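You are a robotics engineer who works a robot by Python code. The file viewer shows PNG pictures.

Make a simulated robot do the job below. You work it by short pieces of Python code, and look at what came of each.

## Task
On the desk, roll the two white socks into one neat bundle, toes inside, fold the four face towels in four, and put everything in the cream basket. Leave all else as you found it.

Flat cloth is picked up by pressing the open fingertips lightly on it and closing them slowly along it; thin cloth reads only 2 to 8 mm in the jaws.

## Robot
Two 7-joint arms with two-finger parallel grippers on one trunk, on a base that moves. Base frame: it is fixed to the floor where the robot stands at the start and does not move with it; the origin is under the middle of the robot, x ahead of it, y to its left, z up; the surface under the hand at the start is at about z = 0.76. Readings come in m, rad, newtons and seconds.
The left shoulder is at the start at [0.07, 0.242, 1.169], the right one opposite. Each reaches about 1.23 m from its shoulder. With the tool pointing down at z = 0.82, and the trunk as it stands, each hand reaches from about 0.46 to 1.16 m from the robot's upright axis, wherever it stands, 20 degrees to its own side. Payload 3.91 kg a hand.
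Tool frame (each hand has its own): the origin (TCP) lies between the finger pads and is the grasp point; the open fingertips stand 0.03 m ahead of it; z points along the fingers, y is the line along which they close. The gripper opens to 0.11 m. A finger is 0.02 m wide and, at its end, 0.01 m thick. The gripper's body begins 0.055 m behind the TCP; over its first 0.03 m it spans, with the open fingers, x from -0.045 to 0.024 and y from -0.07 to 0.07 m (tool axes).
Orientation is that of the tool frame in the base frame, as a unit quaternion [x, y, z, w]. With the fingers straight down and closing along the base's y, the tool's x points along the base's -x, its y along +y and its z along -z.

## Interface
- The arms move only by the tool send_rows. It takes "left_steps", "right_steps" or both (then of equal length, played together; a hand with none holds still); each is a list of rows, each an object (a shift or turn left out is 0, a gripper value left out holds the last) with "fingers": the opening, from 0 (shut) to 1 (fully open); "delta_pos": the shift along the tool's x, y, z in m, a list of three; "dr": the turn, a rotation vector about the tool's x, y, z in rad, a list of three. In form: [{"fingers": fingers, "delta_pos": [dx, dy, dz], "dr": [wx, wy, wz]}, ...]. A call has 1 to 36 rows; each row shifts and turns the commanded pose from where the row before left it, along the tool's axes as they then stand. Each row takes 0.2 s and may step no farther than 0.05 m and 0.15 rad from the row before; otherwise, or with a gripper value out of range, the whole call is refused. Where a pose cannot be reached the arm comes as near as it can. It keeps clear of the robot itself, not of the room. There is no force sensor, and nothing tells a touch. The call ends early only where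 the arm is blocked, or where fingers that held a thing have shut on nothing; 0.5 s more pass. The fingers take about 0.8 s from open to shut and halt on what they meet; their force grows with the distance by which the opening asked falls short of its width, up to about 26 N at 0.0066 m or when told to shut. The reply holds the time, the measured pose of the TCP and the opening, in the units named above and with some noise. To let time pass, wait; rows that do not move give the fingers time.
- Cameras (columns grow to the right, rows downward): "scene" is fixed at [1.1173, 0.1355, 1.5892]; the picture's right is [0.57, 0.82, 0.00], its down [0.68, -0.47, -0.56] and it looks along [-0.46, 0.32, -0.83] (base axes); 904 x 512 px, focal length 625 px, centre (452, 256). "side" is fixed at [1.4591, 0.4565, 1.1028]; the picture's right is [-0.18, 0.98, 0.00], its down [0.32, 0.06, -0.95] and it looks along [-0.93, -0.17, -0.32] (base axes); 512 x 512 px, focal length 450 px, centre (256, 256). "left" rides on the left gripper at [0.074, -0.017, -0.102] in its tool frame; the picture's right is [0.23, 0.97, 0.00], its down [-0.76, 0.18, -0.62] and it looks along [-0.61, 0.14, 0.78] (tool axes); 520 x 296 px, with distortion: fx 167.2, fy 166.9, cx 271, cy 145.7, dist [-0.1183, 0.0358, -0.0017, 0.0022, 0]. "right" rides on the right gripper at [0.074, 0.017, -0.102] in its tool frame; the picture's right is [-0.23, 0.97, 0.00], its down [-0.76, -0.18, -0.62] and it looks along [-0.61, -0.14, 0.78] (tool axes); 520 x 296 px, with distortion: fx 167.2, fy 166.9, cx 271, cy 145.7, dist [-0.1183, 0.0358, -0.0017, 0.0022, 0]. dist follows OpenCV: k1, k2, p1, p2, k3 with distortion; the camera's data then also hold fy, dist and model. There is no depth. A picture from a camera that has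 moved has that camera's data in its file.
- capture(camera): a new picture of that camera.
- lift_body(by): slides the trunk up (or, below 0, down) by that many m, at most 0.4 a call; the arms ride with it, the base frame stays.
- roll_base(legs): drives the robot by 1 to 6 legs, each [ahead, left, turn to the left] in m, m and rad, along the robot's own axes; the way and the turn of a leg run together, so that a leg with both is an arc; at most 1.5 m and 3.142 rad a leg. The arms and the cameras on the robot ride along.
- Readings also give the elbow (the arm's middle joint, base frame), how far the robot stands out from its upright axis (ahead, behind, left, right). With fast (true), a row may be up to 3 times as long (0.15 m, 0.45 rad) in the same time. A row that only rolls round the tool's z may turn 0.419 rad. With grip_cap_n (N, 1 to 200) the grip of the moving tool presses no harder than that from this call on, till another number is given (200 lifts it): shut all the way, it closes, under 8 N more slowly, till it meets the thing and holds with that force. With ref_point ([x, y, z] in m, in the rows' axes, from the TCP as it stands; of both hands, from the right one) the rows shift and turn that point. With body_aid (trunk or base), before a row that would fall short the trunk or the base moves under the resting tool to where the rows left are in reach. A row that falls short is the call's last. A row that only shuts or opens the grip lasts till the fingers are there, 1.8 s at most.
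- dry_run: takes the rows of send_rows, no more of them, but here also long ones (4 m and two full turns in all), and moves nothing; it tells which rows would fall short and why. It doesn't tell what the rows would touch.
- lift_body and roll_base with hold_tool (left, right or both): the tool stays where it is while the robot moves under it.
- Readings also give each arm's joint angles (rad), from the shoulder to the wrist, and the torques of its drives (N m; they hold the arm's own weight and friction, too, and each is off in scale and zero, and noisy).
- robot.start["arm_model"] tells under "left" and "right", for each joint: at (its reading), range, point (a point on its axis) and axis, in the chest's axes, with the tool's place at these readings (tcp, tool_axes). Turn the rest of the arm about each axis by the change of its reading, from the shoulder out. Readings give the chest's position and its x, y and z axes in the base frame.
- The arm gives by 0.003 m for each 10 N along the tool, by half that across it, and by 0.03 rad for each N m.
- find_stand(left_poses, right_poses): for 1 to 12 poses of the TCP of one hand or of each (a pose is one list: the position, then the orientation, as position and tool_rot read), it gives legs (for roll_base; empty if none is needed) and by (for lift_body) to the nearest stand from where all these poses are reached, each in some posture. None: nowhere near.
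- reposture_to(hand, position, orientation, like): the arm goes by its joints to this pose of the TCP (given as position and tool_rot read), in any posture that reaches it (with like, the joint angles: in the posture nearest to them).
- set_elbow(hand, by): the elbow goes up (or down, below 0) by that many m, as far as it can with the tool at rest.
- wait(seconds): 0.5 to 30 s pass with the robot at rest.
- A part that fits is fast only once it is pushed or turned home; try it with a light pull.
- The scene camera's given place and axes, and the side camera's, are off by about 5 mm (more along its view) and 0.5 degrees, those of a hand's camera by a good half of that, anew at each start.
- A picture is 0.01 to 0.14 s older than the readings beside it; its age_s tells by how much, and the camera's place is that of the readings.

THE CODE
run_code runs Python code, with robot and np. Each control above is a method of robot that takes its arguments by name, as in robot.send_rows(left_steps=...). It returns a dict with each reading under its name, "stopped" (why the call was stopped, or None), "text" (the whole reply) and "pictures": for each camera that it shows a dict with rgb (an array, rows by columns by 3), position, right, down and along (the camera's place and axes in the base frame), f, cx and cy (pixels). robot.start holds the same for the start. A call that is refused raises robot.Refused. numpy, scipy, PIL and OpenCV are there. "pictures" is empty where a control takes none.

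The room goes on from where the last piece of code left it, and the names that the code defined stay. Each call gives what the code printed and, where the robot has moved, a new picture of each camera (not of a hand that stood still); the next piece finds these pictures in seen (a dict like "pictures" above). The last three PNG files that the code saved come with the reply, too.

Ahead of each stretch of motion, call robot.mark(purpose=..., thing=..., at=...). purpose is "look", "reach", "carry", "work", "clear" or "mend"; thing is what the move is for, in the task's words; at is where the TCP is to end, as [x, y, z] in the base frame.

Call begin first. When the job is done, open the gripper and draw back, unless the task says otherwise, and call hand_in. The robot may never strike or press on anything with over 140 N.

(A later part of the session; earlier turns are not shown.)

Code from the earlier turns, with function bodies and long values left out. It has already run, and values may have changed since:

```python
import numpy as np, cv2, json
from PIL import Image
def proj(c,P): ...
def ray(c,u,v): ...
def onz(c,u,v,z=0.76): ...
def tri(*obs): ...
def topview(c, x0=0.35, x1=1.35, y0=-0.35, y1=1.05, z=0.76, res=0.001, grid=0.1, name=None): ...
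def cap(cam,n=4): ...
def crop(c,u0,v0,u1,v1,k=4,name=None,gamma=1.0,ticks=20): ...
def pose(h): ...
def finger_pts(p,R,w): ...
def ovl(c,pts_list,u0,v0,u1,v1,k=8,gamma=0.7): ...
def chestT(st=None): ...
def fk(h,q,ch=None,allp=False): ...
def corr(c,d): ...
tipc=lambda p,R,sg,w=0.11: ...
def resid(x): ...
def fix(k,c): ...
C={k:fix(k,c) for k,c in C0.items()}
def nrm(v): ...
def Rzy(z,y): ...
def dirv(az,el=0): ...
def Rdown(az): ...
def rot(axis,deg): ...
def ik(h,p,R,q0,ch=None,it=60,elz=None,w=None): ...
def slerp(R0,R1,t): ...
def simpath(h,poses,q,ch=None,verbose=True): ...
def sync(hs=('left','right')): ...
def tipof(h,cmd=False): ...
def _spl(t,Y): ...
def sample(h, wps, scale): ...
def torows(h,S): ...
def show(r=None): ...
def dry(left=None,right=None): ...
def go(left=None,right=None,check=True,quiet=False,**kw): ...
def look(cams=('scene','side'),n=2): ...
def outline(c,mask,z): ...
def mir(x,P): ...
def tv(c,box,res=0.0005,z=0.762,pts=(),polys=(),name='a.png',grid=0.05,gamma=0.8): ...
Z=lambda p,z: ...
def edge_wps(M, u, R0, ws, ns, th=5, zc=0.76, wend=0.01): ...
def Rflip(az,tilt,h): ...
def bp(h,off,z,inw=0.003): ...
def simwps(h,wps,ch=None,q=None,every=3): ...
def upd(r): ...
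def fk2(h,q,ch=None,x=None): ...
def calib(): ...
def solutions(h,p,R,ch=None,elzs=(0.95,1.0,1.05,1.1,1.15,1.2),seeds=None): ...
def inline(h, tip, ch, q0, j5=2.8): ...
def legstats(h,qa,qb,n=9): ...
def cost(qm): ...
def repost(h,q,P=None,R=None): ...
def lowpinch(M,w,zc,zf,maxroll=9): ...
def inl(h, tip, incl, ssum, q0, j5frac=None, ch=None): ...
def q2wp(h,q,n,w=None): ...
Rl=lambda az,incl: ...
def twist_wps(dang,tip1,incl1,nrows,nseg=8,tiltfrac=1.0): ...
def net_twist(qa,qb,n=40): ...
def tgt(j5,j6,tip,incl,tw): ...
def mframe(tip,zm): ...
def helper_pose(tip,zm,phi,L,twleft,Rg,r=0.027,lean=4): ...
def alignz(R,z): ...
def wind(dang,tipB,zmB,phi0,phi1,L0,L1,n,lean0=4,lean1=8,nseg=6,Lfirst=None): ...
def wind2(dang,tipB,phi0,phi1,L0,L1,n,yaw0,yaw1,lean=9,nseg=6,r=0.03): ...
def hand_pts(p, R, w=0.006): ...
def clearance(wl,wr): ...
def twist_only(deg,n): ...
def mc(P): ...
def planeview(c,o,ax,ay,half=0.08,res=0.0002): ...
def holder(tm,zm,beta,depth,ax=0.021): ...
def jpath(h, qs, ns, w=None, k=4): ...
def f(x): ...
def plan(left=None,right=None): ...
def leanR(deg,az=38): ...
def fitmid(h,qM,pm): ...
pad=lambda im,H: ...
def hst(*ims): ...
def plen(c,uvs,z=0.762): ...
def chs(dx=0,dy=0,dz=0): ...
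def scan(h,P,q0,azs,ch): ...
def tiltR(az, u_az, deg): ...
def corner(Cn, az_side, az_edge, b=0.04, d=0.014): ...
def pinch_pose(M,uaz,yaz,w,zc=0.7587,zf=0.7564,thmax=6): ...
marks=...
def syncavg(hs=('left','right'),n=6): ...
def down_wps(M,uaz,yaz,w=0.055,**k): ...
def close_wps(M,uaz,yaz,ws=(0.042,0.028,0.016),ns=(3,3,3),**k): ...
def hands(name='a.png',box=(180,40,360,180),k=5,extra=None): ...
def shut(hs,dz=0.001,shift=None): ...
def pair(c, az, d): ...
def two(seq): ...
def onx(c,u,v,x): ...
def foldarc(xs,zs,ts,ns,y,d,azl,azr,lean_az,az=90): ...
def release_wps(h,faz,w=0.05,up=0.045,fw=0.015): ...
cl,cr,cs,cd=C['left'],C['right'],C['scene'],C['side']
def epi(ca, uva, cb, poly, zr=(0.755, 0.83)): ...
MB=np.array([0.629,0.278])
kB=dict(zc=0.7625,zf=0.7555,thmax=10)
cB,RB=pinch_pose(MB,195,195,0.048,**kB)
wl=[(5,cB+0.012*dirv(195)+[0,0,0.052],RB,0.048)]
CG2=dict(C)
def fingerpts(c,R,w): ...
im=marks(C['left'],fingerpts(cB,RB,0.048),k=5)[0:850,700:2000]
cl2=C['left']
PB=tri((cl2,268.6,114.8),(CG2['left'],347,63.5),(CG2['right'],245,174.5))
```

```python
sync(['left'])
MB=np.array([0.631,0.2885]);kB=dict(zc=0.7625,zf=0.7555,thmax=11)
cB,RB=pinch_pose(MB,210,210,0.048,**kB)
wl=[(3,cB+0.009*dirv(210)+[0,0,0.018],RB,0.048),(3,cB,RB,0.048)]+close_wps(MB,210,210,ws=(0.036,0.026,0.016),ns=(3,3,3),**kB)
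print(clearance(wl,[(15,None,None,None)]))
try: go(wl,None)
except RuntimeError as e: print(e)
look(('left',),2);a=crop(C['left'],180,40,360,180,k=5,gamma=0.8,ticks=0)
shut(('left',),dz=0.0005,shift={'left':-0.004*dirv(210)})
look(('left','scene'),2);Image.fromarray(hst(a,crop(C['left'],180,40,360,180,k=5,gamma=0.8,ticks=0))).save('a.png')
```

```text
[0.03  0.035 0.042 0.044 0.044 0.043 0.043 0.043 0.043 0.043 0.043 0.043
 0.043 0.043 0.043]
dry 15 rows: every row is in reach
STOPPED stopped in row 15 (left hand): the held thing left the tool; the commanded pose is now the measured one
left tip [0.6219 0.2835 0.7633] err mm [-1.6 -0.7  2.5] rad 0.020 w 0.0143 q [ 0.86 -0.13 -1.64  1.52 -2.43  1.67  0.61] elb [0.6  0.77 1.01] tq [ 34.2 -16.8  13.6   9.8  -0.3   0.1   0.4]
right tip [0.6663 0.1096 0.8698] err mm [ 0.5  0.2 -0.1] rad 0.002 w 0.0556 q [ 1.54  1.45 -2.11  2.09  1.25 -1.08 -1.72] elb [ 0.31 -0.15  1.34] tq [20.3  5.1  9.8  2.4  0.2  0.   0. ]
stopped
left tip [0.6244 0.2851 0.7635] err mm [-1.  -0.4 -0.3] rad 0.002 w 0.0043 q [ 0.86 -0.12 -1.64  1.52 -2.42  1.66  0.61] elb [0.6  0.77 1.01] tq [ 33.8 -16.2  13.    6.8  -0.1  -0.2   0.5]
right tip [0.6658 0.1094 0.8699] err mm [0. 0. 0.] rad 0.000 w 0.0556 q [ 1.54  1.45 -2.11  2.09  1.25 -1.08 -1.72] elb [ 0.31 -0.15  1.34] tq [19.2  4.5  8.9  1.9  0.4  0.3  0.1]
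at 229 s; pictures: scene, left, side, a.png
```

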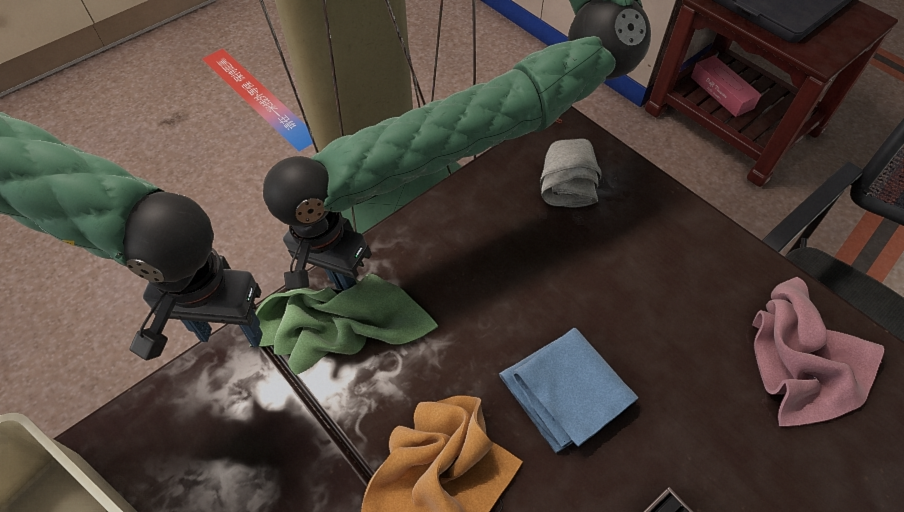

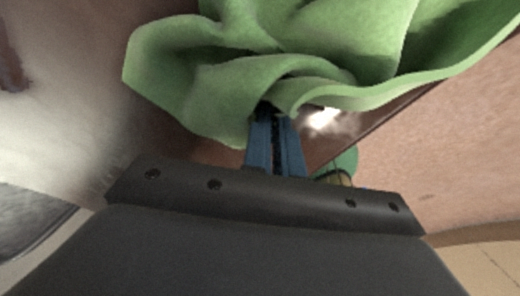

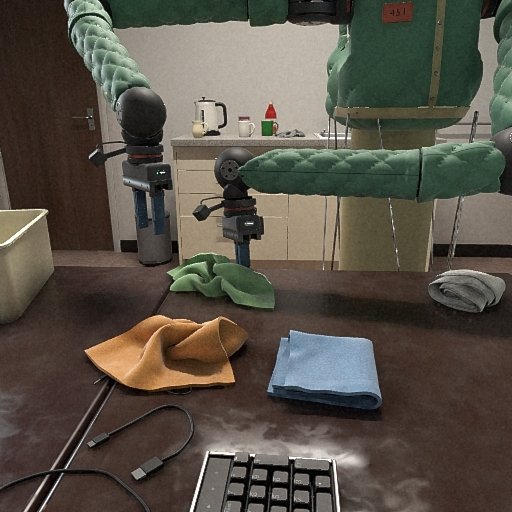

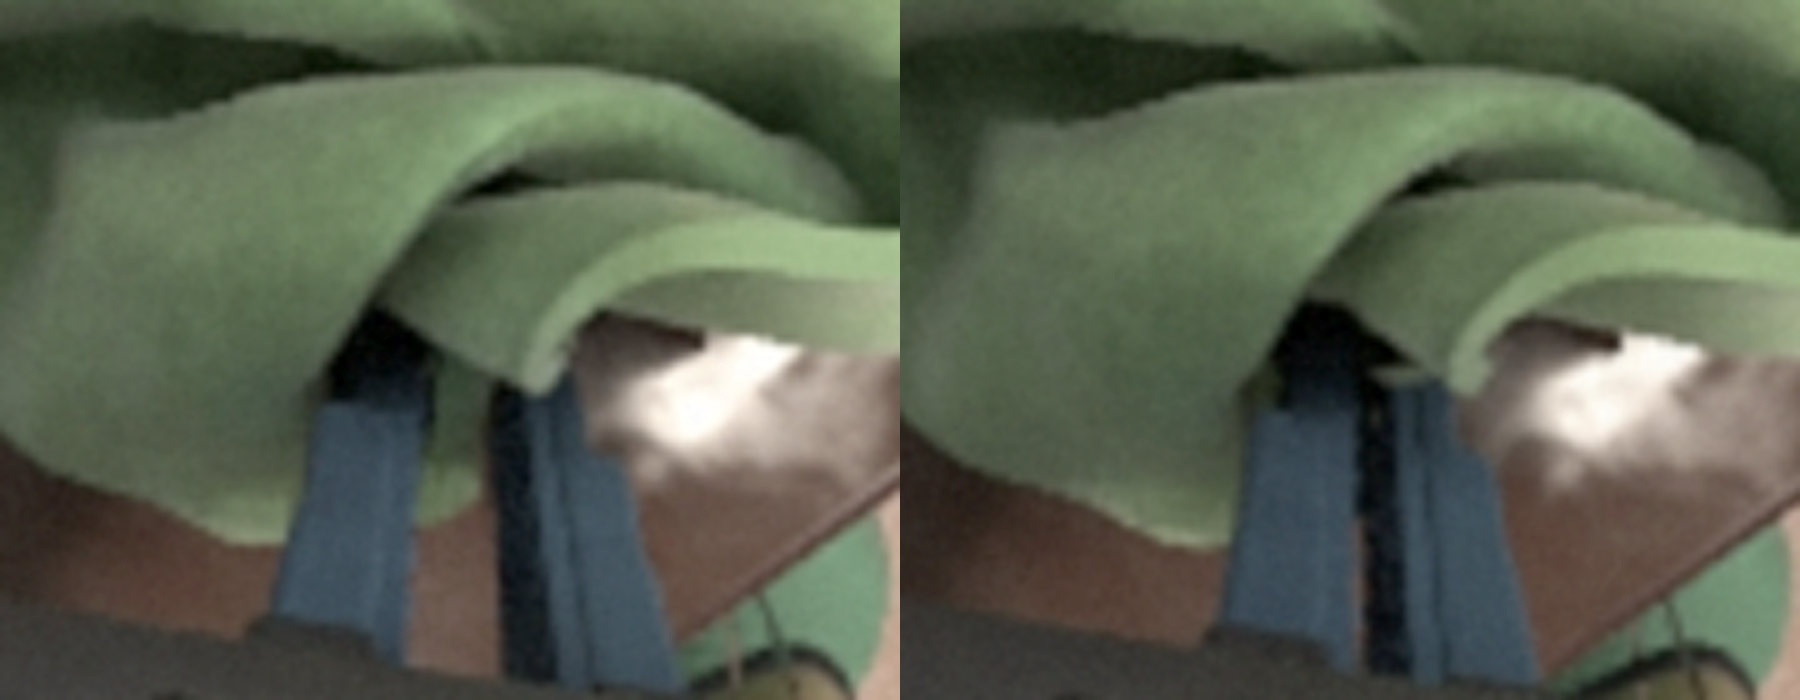

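```python
MA=np.array([0.627,0.148]);kA=dict(zc=0.7615,zf=0.7560,thmax=9)
cA,RA=pinch_pose(MA,225,225,0.052,**kA)
wl=[(2,(0.612,0.292,0.785),None,None),(4,(0.60,0.335,0.795),Rdown(185),None)]
wr=[(6,cA+[0,0,0.062],RA,0.052)]
print(clearance(wl+[(3,None,None,None)],wr+[(3,cA,RA,0.052)]))
go(wl,wr)
look(('left','right','side','scene'),3)
im=marks(C['right'],fingerpts(cA,RA,0.052),k=5)[150:950,700:1900];Image.fromarray(im).save('a.png')
Image.fromarray(hst(crop(C['left'],160,0,380,180,k=4,gamma=0.8,ticks=0),crop(C['scene'],220,240,450,390,k=4,gamma=0.8))).save('b.png')
```

```text
[0.042 0.034 0.03  0.035 0.043 0.048 0.049 0.052 0.057]
dry 7 rows: every row is in reach
left tip [0.5991 0.3351 0.7941] err mm [-0.9  0.2 -0.9] rad 0.003 w 0.0043 q [ 0.92  0.   -1.64  1.7  -2.23  1.59  0.22] elb [0.63 0.84 1.03] tq [ 36.4 -12.9  14.6   8.6   0.1  -0.2   0.4]
right tip [0.6089 0.1294 0.8214] err mm [ 0.3 -0.1  0.2] rad 0.004 w 0.0526 q [ 1.43  1.5  -2.15  2.15  1.11 -0.91 -1.55] elb [ 0.28 -0.15  1.33] tq [16.5 10.3  7.8  4.   0.4  0.2 -0.1]
at 231 s; pictures: scene, right, left, side, a.png, b.png
```

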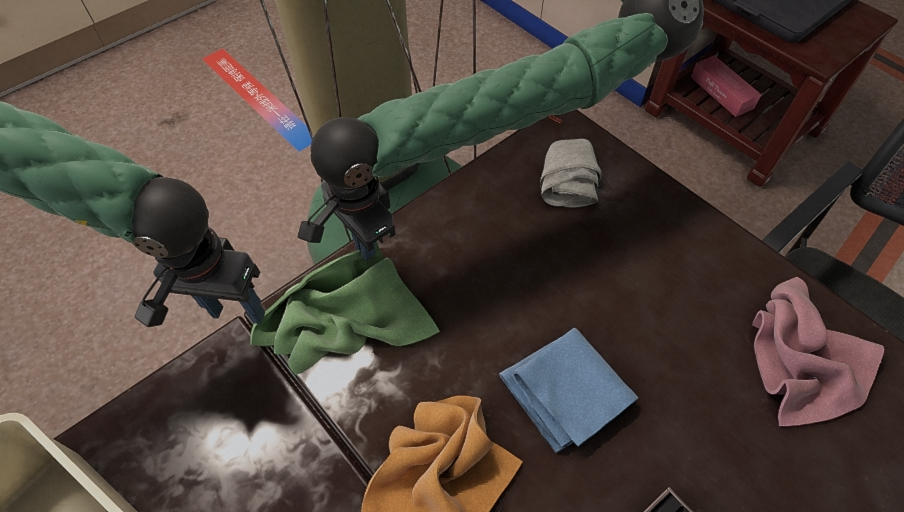

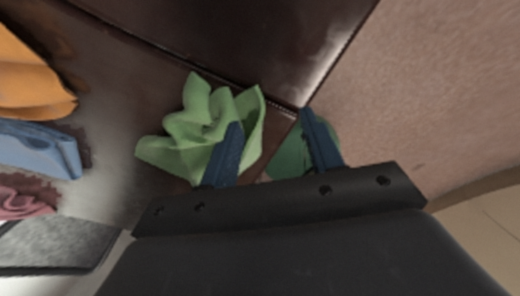

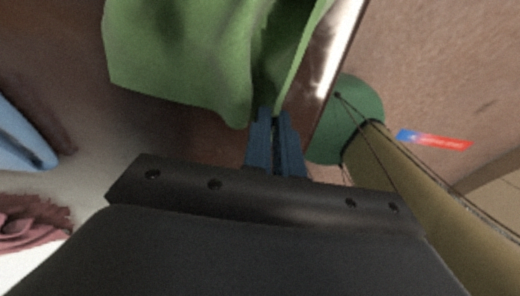

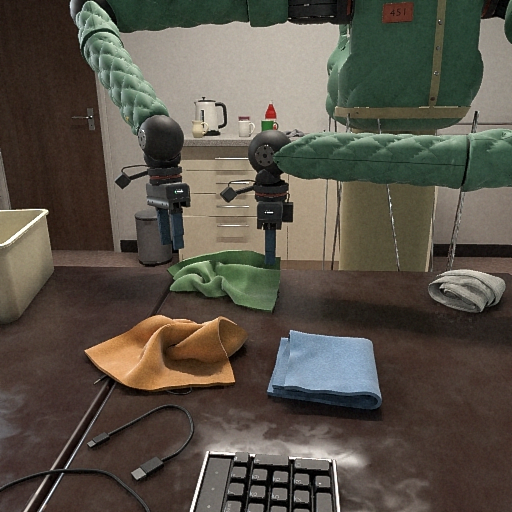

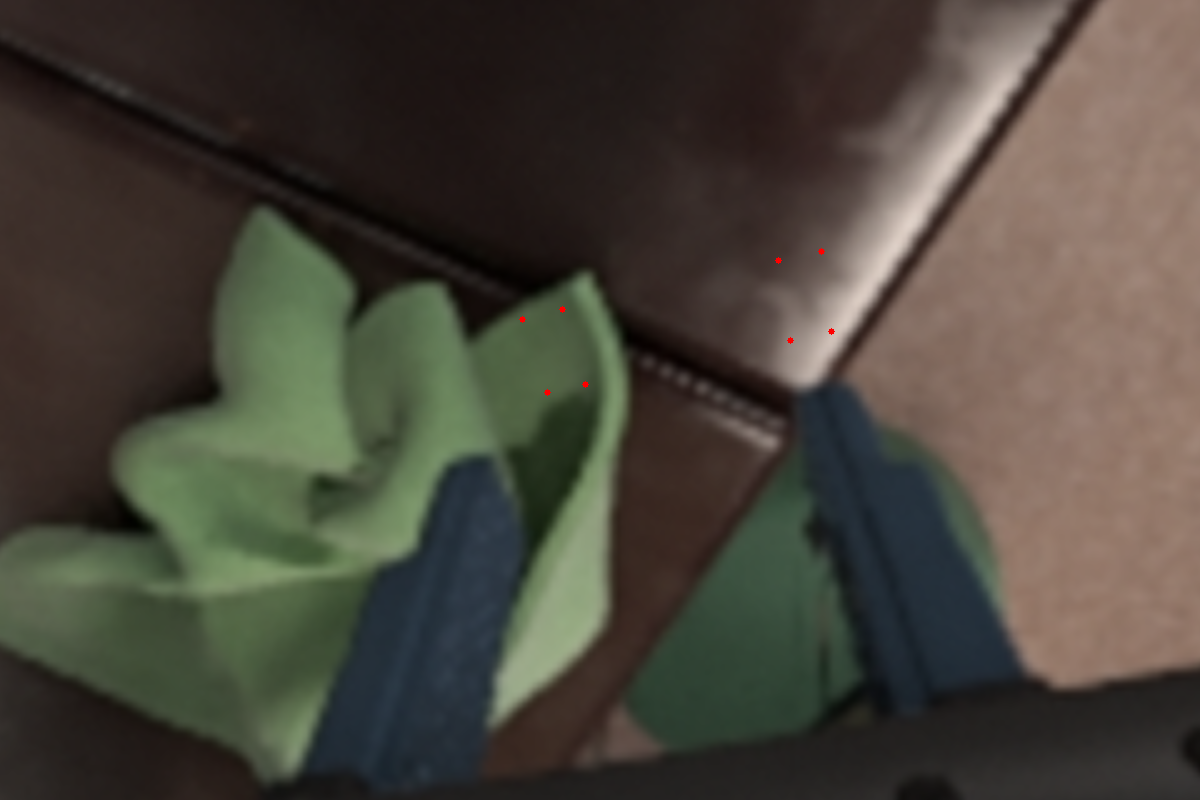

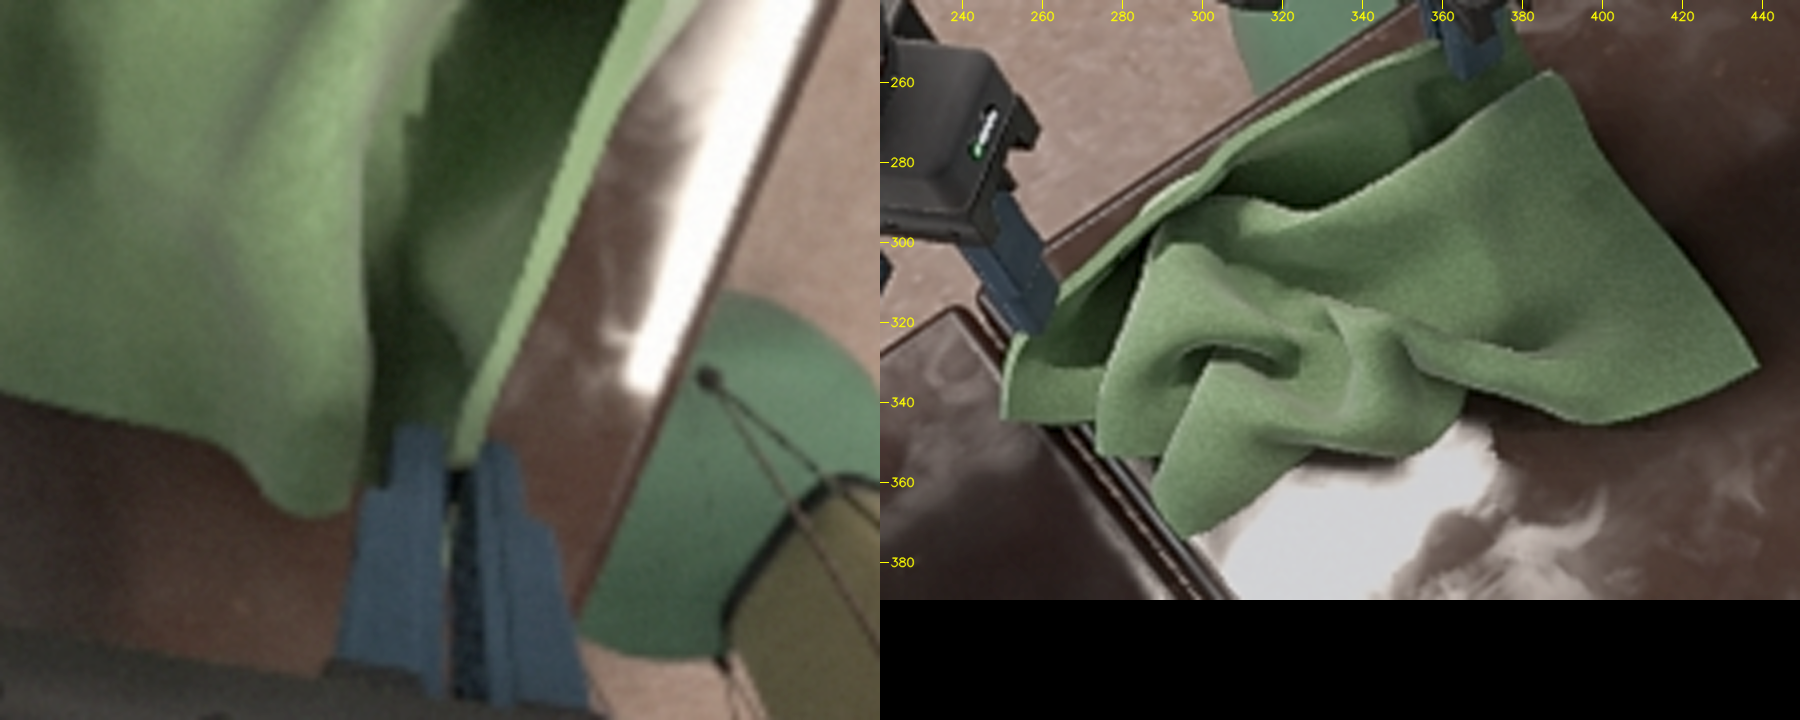

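```python
cr=C['right'];cs=C['scene'];cd=C['side']
print('A',tri((cr,257,84),(cs,249.8,343.5)),np.round(proj(cd,onz(cs,249.8,343.5,0.775)),1))
crop(cd,160,245,220,295,k=14,gamma=0.7,name='a.png',ticks=10)
near=[(250,343.5),(251,333),(253.5,324),(264,314),(284,296),(305,277)]
for uv in[(261,93),(263.5,104),(262,118),(256,131),(246,146)]: print('near edge',uv,epi(cr,uv,cs,near))
f2=[(274,353),(274,338),(280,319),(288,297)]
for uv in[(229,87),(234,100),(240,120)]: print('2nd fold',uv,epi(cr,uv,cs,f2))
print('side edge',epi(cr,(235,97),cs,[(250,343.5),(260,345),(274,345)]))
```

```text
A (array([0.63394139, 0.12149019, 0.78408464]), array([0.0006, 0.0006])) [166.7 269.3]
near edge (261, 93) (array([0.6261, 0.1266, 0.785 ]), np.float64(0.15))
near edge (263.5, 104) (array([0.6182, 0.1338, 0.7895]), np.float64(0.03))
near edge (262, 118) (array([0.6119, 0.1467, 0.7945]), np.float64(0.03))
near edge (256, 131) (array([0.61  , 0.1621, 0.7995]), np.float64(0.04))
near edge (246, 146) (array([0.6116, 0.1795, 0.81  ]), np.float64(0.13))
2nd fold (229, 87) (array([0.6588, 0.1449, 0.774 ]), np.float64(0.14))
2nd fold (234, 100) (array([0.6472, 0.1522, 0.781 ]), np.float64(0.13))
2nd fold (240, 120) (array([0.6305, 0.168 , 0.787 ]), np.float64(0.21))
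side edge (array([0.6479, 0.1513, 0.7755]), np.float64(1.85))
at 231 s; pictures: a.png
```

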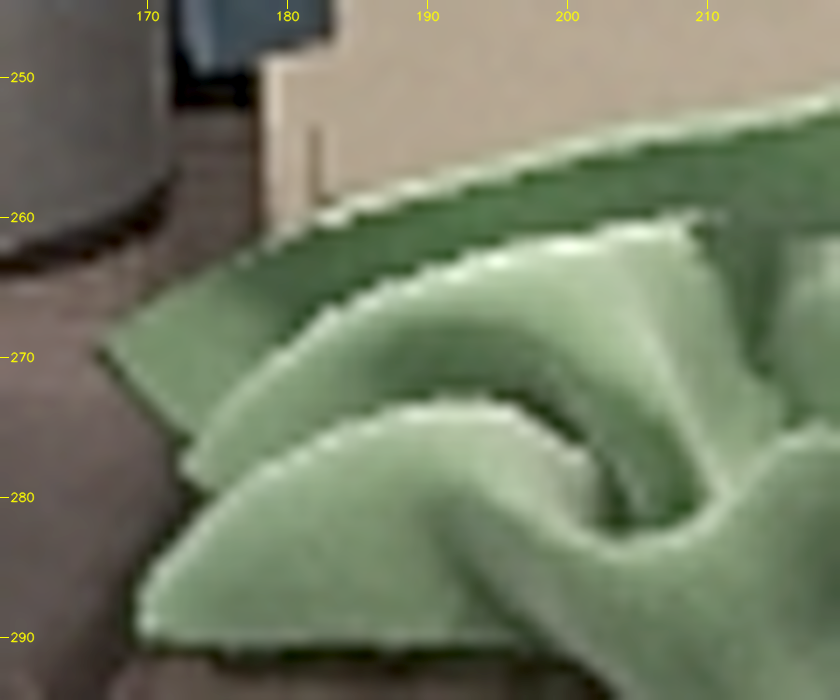

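```python
sync(['right'])
MA=np.array([0.632,0.1440]);kA=dict(zc=0.7630,zf=0.7600,thmax=4)
cA,RA=pinch_pose(MA,228,228,0.048,**kA)
wr=[(3,cA+0.003*dirv(228)+[0,0,0.018],RA,0.048),(2,cA,RA,0.048)]+close_wps(MA,228,228,ws=(0.032,0.017),ns=(2,3),**kA)
print(clearance([(10,None,None,None)],wr))
robot.mark(purpose='reach',thing='green face towel',at=[float(a) for a in cA+[0,0,0.03]])
try: go(None,wr)
except RuntimeError as e: print(e)
look(('right',),2);a=crop(C['right'],180,40,360,180,k=5,gamma=0.8,ticks=0)
shut(('right',),dz=0.0005,shift={'right':-0.005*dirv(228)})
look(('right','scene'),2);Image.fromarray(hst(a,crop(C['right'],180,40,360,180,k=5,gamma=0.8,ticks=0))).save('a.png')
```

```text
[0.05  0.051 0.054 0.057 0.058 0.057 0.055 0.054 0.053 0.052]
dry 10 rows: every row is in reach
left tip [0.5992 0.3346 0.7936] err mm [-0.8 -0.3 -1.4] rad 0.003 w 0.0043 q [ 0.92  0.   -1.64  1.7  -2.23  1.59  0.22] elb [0.63 0.84 1.03] tq [ 35.2 -12.4  15.1   8.7  -0.   -0.    0.4]
right tip [0.6264 0.1376 0.7628] err mm [ 0.1 -0.1  0.4] rad 0.005 w 0.0171 q [ 1.35  1.38 -2.15  2.05  1.07 -0.83 -1.53] elb [ 0.34 -0.14  1.31] tq [19.2 11.8  5.9  4.2  0.4  0.4  0. ]
left tip [0.5993 0.3347 0.7936] err mm [-0.7 -0.2 -1.4] rad 0.003 w 0.0043 q [ 0.92  0.   -1.64  1.7  -2.23  1.59  0.22] elb [0.63 0.84 1.03] tq [ 36.2 -11.   14.5   9.2  -0.    0.1   0.3]
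right tip [0.6309 0.1412 0.7637] err mm [ 1.1 -0.3  0.8] rad 0.006 w 0.0034 q [ 1.35  1.37 -2.15  2.05  1.08 -0.83 -1.53] elb [ 0.34 -0.14  1.31] tq [17.2 13.5  4.5  4.1  0.3 -0.1 -0. ]
at 235 s; pictures: scene, right, side, a.png
```

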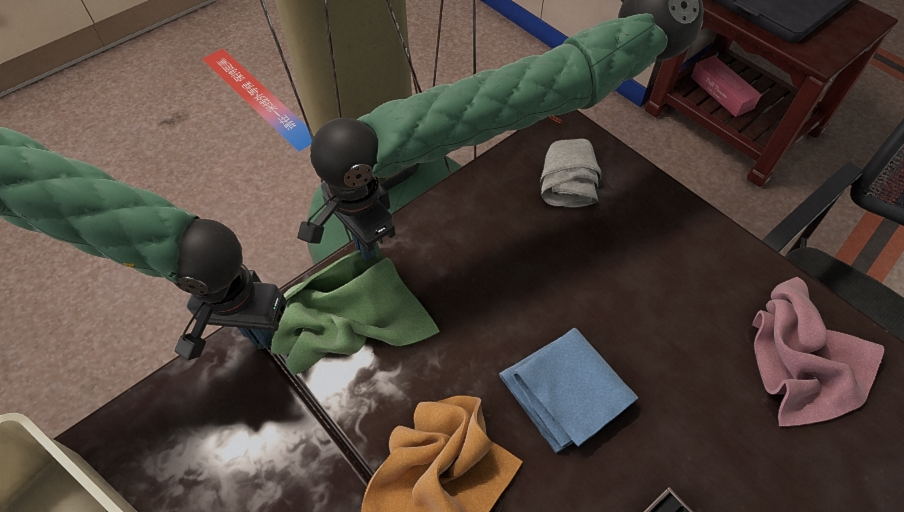

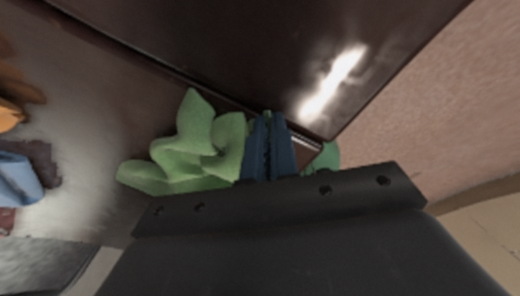

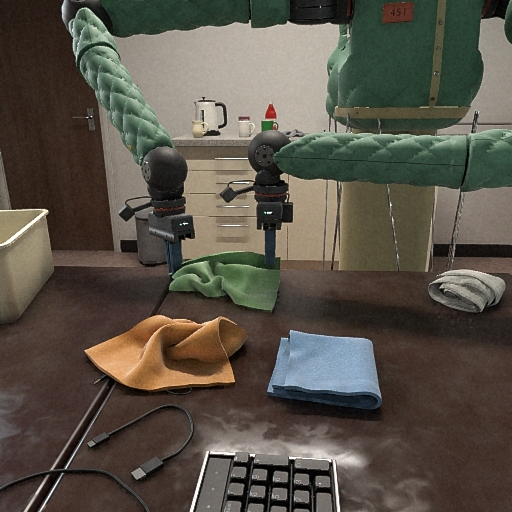

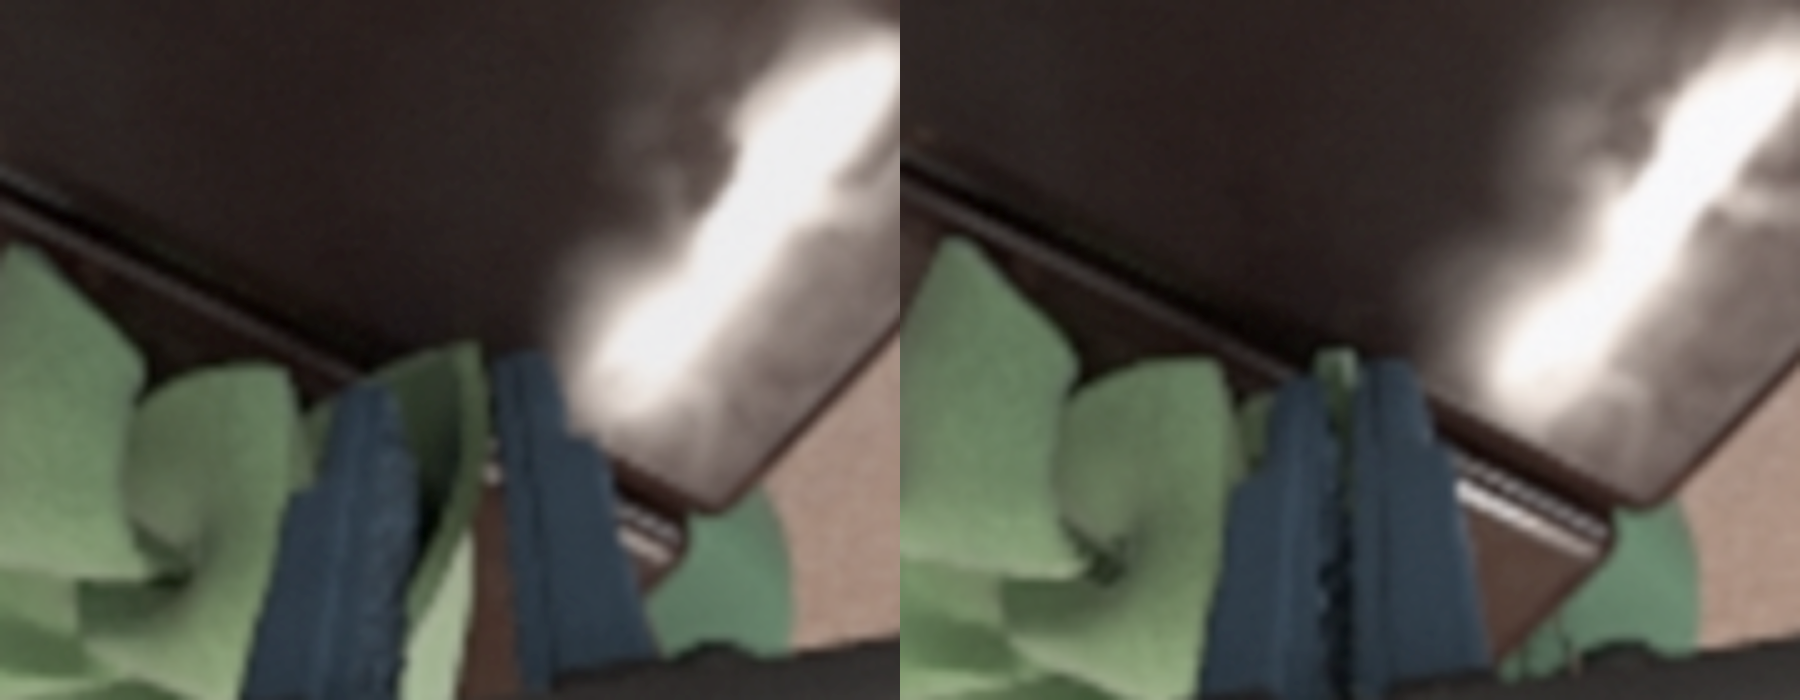

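```python
wl=[(3,(0.603,0.35,0.845),None,None),(4,(0.612,0.39,0.93),Rdown(182),None),(4,(0.615,0.412,1.005),Rdown(180),None)]
wr=[(3,(0.622,0.145,0.825),Rdown(215),None),(4,(0.616,0.172,0.925),Rdown(190),None),(4,(0.615,0.190,1.005),Rdown(180),None)]
print(clearance(wl,wr));simwps('left',wl,every=11);simwps('right',wr,every=11)
robot.mark(purpose='work',thing='green face towel',at=[0.615,0.412,1.035])
go(wl,wr)
look(('left','right','side','scene'),2)
Image.fromarray(hst(crop(C['side'],170,130,340,310,k=5,gamma=0.7),crop(C['scene'],220,100,480,360,k=3,gamma=0.8))).save('a.png')
```

```text
[0.051 0.053 0.055 0.06  0.064 0.067 0.067 0.067 0.068 0.068 0.069]
left 10 [0.62 0.41 1.03] [ 1.1   0.11 -1.44  2.01 -1.98  1.82  0.23] err 0.000 elb [0.69 0.89 1.12]
right 10 [0.62 0.19 1.03] [ 1.6   1.53 -1.92  2.37  1.33 -1.35 -0.69] err 0.000 elb [ 0.28 -0.16  1.34]
dry 11 rows: every row is in reach
left tip [0.6136 0.412  1.0043] err mm [-1.4  0.1 -0.7] rad 0.005 w 0.0042 q [ 1.21  0.12 -1.53  2.01 -1.91  1.71  0.28] elb [0.71 0.9  1.17] tq [40.2 -3.  16.1  4.5  0.3  1.   0.4]
right tip [0.6137 0.1906 1.0056] err mm [-1.3  0.5  0.6] rad 0.005 w 0.0029 q [ 1.54  1.54 -1.86  2.37  1.33 -1.35 -0.7 ] elb [ 0.26 -0.15  1.35] tq [15.4  7.3  8.6  0.7 -0.2 -0.1 -0.1]
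at 238 s; pictures: scene, right, left, side, a.png
```

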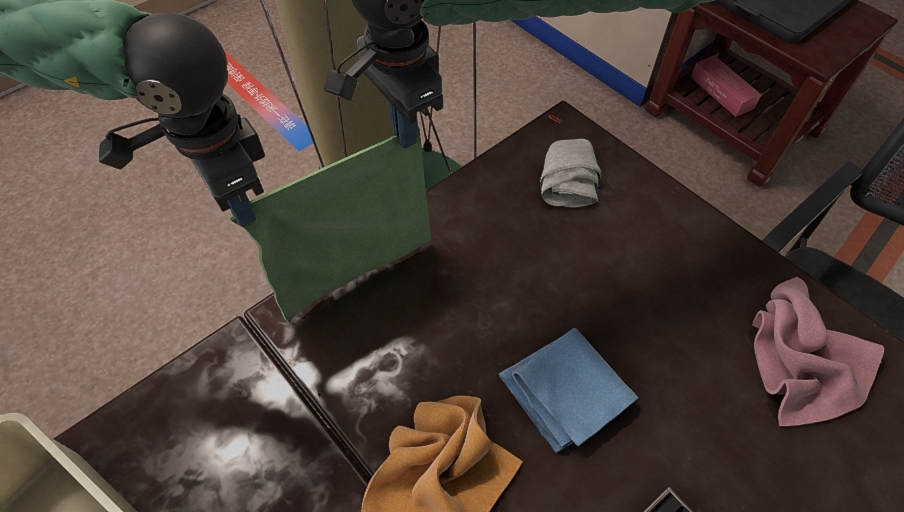

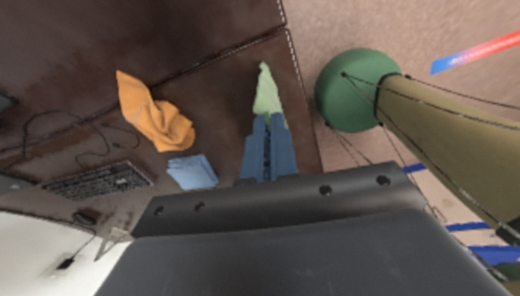

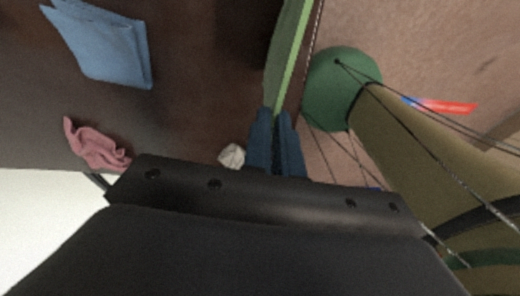

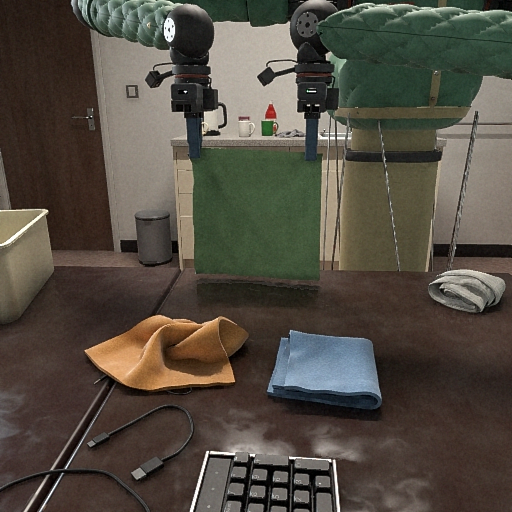

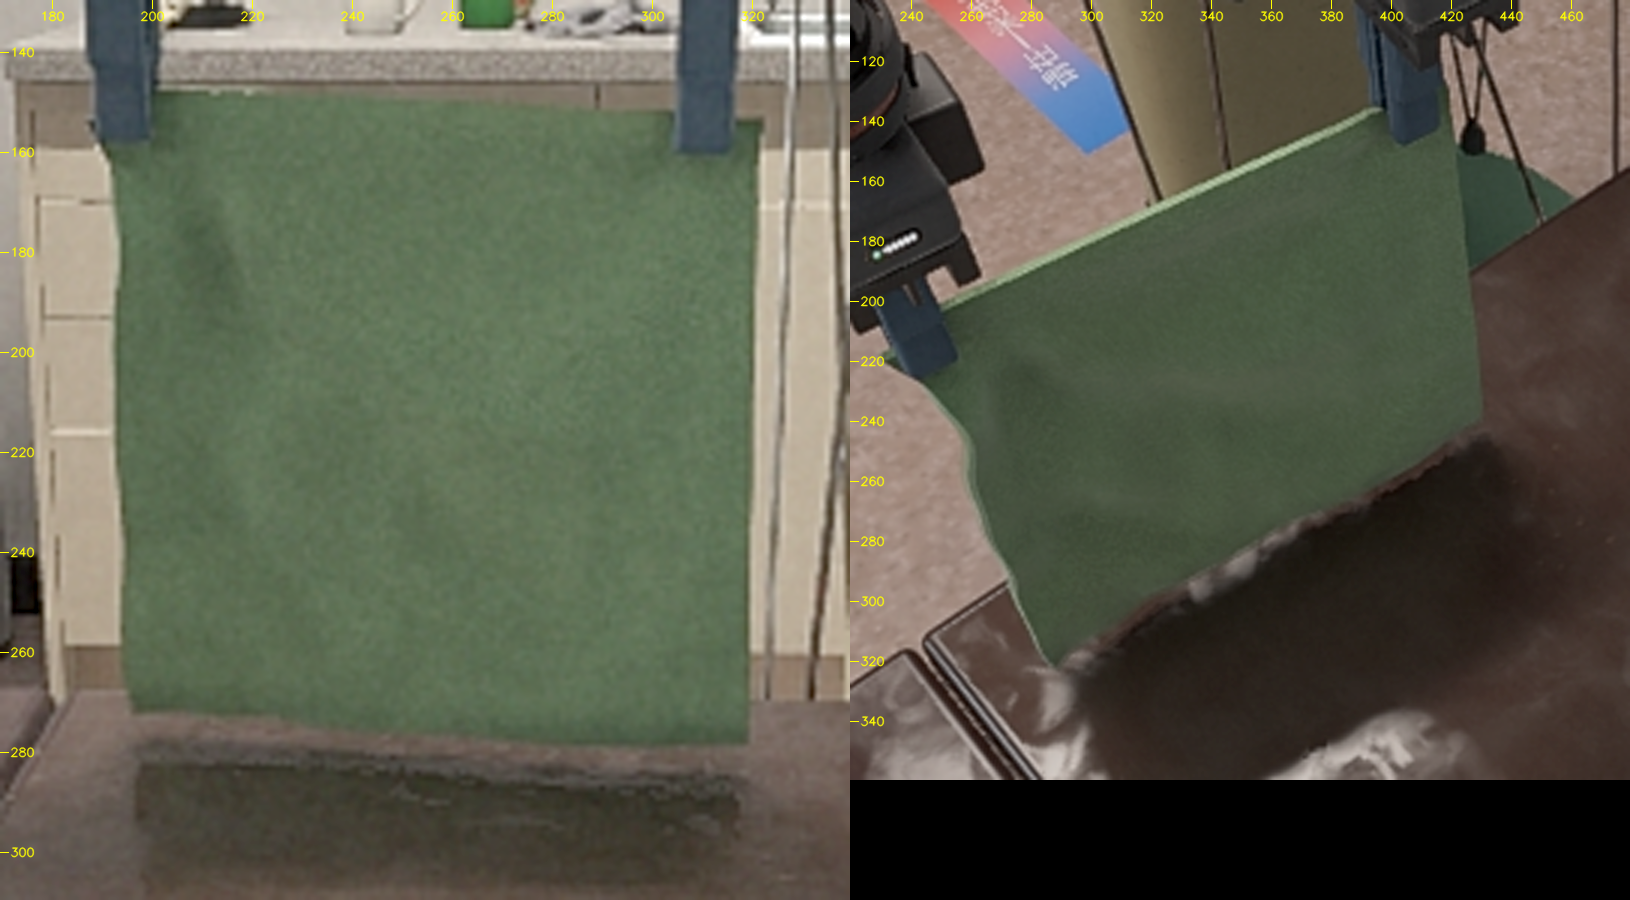

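```python
cd=C['side'];cs=C['scene']
print(tri((cd,196,272),(cs,287,320)),tri((cd,319,278.5),(cs,430.5,238)))
for uv in[(201,147.5),(304,152),(322,153.5),(193,180),(321,180),(194.5,158),(310.5,160.5)]: print(uv,np.round(onx(cd,*uv,0.614),4))
wl,wr=two([(2,(0.640,0.303,0.985),90,0.218,None,None),(3,(0.70,0.303,0.928),90,0.218,None,None),(3,(0.76,0.303,0.872),90,0.218,None,None),(3,(0.805,0.303,0.835),90,0.218,None,None)])
go(wl,wr)
look(('left','right','side','scene'),3)
Image.fromarray(hst(tv(C['left'],(0.55,0.87,0.12,0.48),name=None),tv(C['scene'],(0.55,0.87,0.12,0.48),name=None))).save('a.png')
tv(C['right'],(0.55,0.87,0.12,0.48),name='b.png')
```

```text
(array([0.62076096, 0.18281445, 0.77009098]), array([0.0001, 0.0001])) (array([0.61752131, 0.43764422, 0.77136085]), array([0.001, 0.001]))
(201, 147.5) [0.614  0.2025 1.0229]
(304, 152) [0.614  0.3989 1.0173]
(322, 153.5) [0.614  0.4318 1.0151]
(193, 180) [0.614  0.1836 0.9604]
(321, 180) [0.614  0.4321 0.9666]
(194.5, 158) [0.614  0.1887 1.0029]
(310.5, 160.5) [0.614  0.4113 1.0021]
dry 11 rows: every row is in reach
left tip [0.8042 0.4113 0.8342] err mm [-0.7 -0.7 -0.8] rad 0.004 w 0.0042 q [ 1.13  0.12 -1.61  1.52 -2.01  1.46 -0.14] elb [0.69 0.9  1.13] tq [46.  -5.1 16.8  5.  -0.   0.3  0.4]
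right tip [0.8052 0.1937 0.8345] err mm [ 0.2 -0.4 -0.5] rad 0.004 w 0.0029 q [ 1.44  1.13 -2.    1.85  1.33 -1.06 -0.77] elb [ 0.47 -0.09  1.31] tq [33.1 10.1 10.4  0.5  0.1  0.1 -0. ]
at 242 s; pictures: scene, right, left, side, a.png, b.png
```

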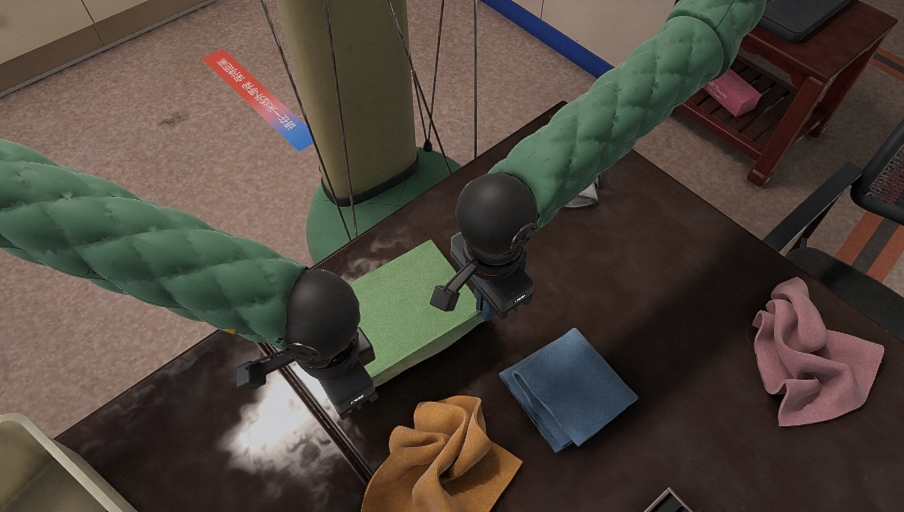

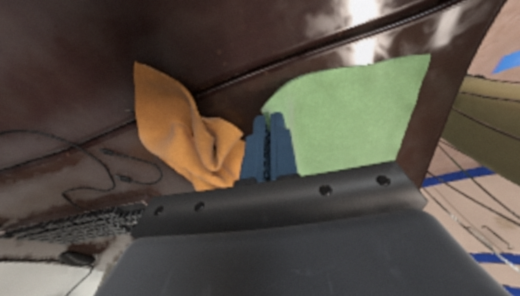

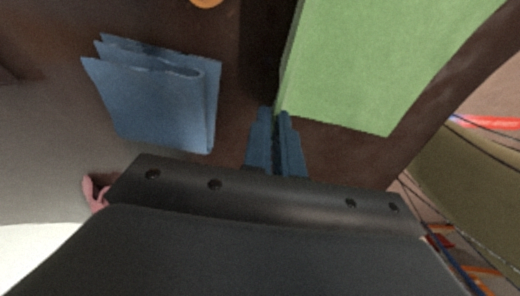

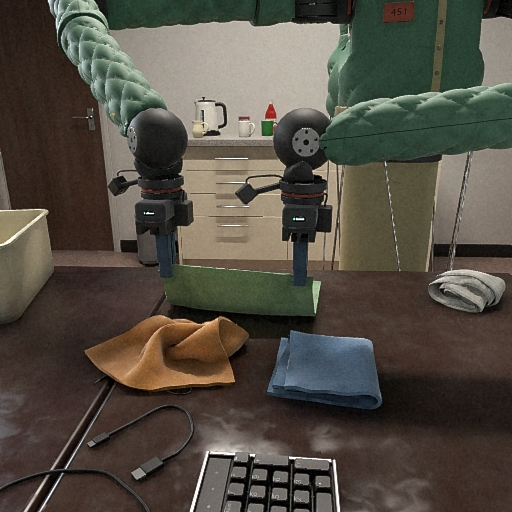

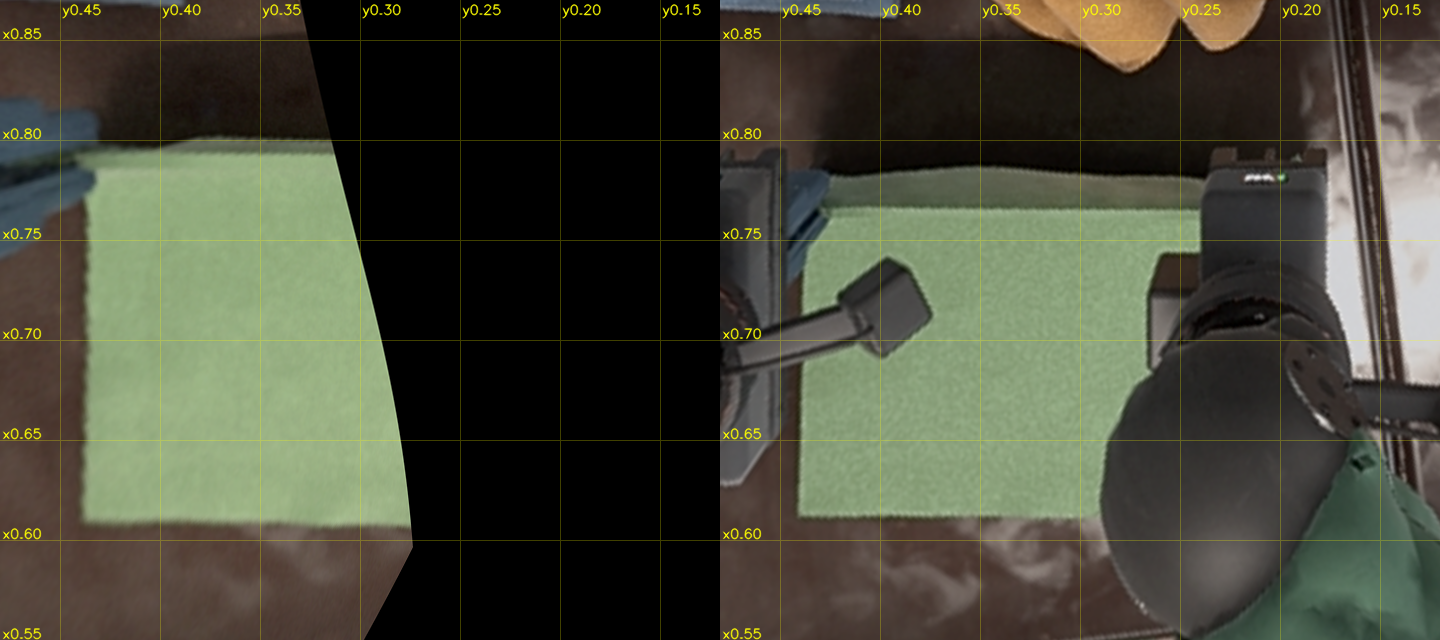

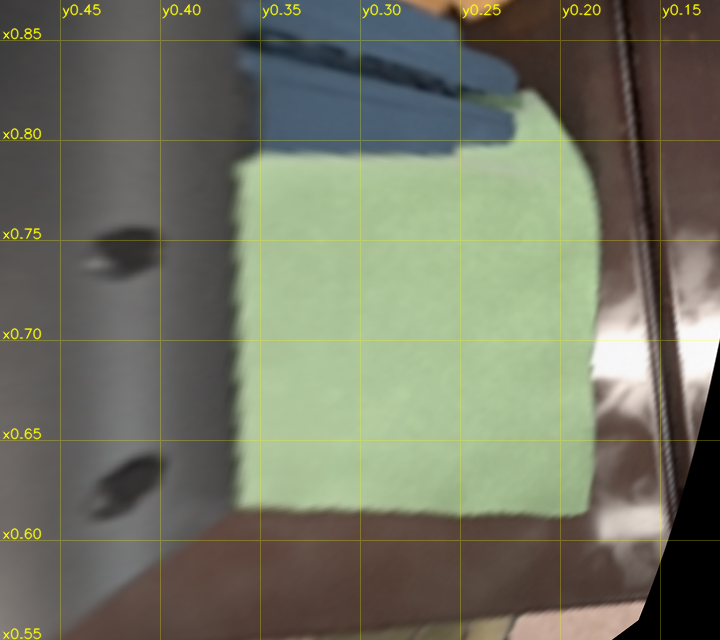

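```python
wl,wr=foldarc([0.775,0.73,0.675,0.64,0.628],[0.848,0.855,0.832,0.797,0.776],[3,9,16,22,24],[2,2,2,2,2],0.3075,0.221,180,180,0,az=90)
ql,el=simwps('left',wl,every=5);qr,er=simwps('right',wr,every=5)
robot.mark(purpose='work',thing='green face towel',at=[0.616,0.418,0.803])
go(wl,wr)
look(('left','right','side','scene'),3)
Image.fromarray(hst(tv(C['left'],(0.55,0.80,0.25,0.48),z=0.765,name=None),tv(C['scene'],(0.55,0.80,0.14,0.48),z=0.765,name=None),tv(C['right'],(0.55,0.80,0.14,0.37),z=0.765,name=None))).save('a.png')
```

```text
left 4 [0.7  0.42 0.88] [ 1.13  0.15 -1.72  1.83 -2.27  1.52  0.17] err 0.000 elb [0.7  0.91 1.12]
left 9 [0.62 0.42 0.8 ] [ 1.05  0.1  -1.9   1.88 -2.59  1.56  0.38] err 0.000 elb [0.68 0.89 1.08]
right 4 [0.7  0.2  0.88] [ 1.4   1.34 -2.04  2.16  0.92 -0.96 -0.5 ] err 0.000 elb [ 0.38 -0.14  1.31]
right 9 [0.62 0.2  0.8 ] [ 1.19  1.38 -2.1   2.22  0.33 -0.83 -0.12] err 0.000 elb [ 0.34 -0.14  1.29]
dry 10 rows: every row is in reach
left tip [0.6262 0.4173 0.7746] err mm [-1.8 -0.5 -1.4] rad 0.007 w 0.0043 q [ 1.04  0.1  -1.89  1.88 -2.6   1.56  0.37] elb [0.66 0.9  1.08] tq [35.9 -4.8 15.   7.8 -0.3  0.5  0.3]
right tip [0.6284 0.1978 0.7763] err mm [0.2 0.7 0.2] rad 0.007 w 0.0028 q [ 1.17  1.38 -2.07  2.22  0.33 -0.83 -0.12] elb [ 0.33 -0.14  1.29] tq [17.3 22.2  5.5  6.1  0.1 -0.2 -0.1]
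at 245 s; pictures: scene, right, left, side, a.png
```

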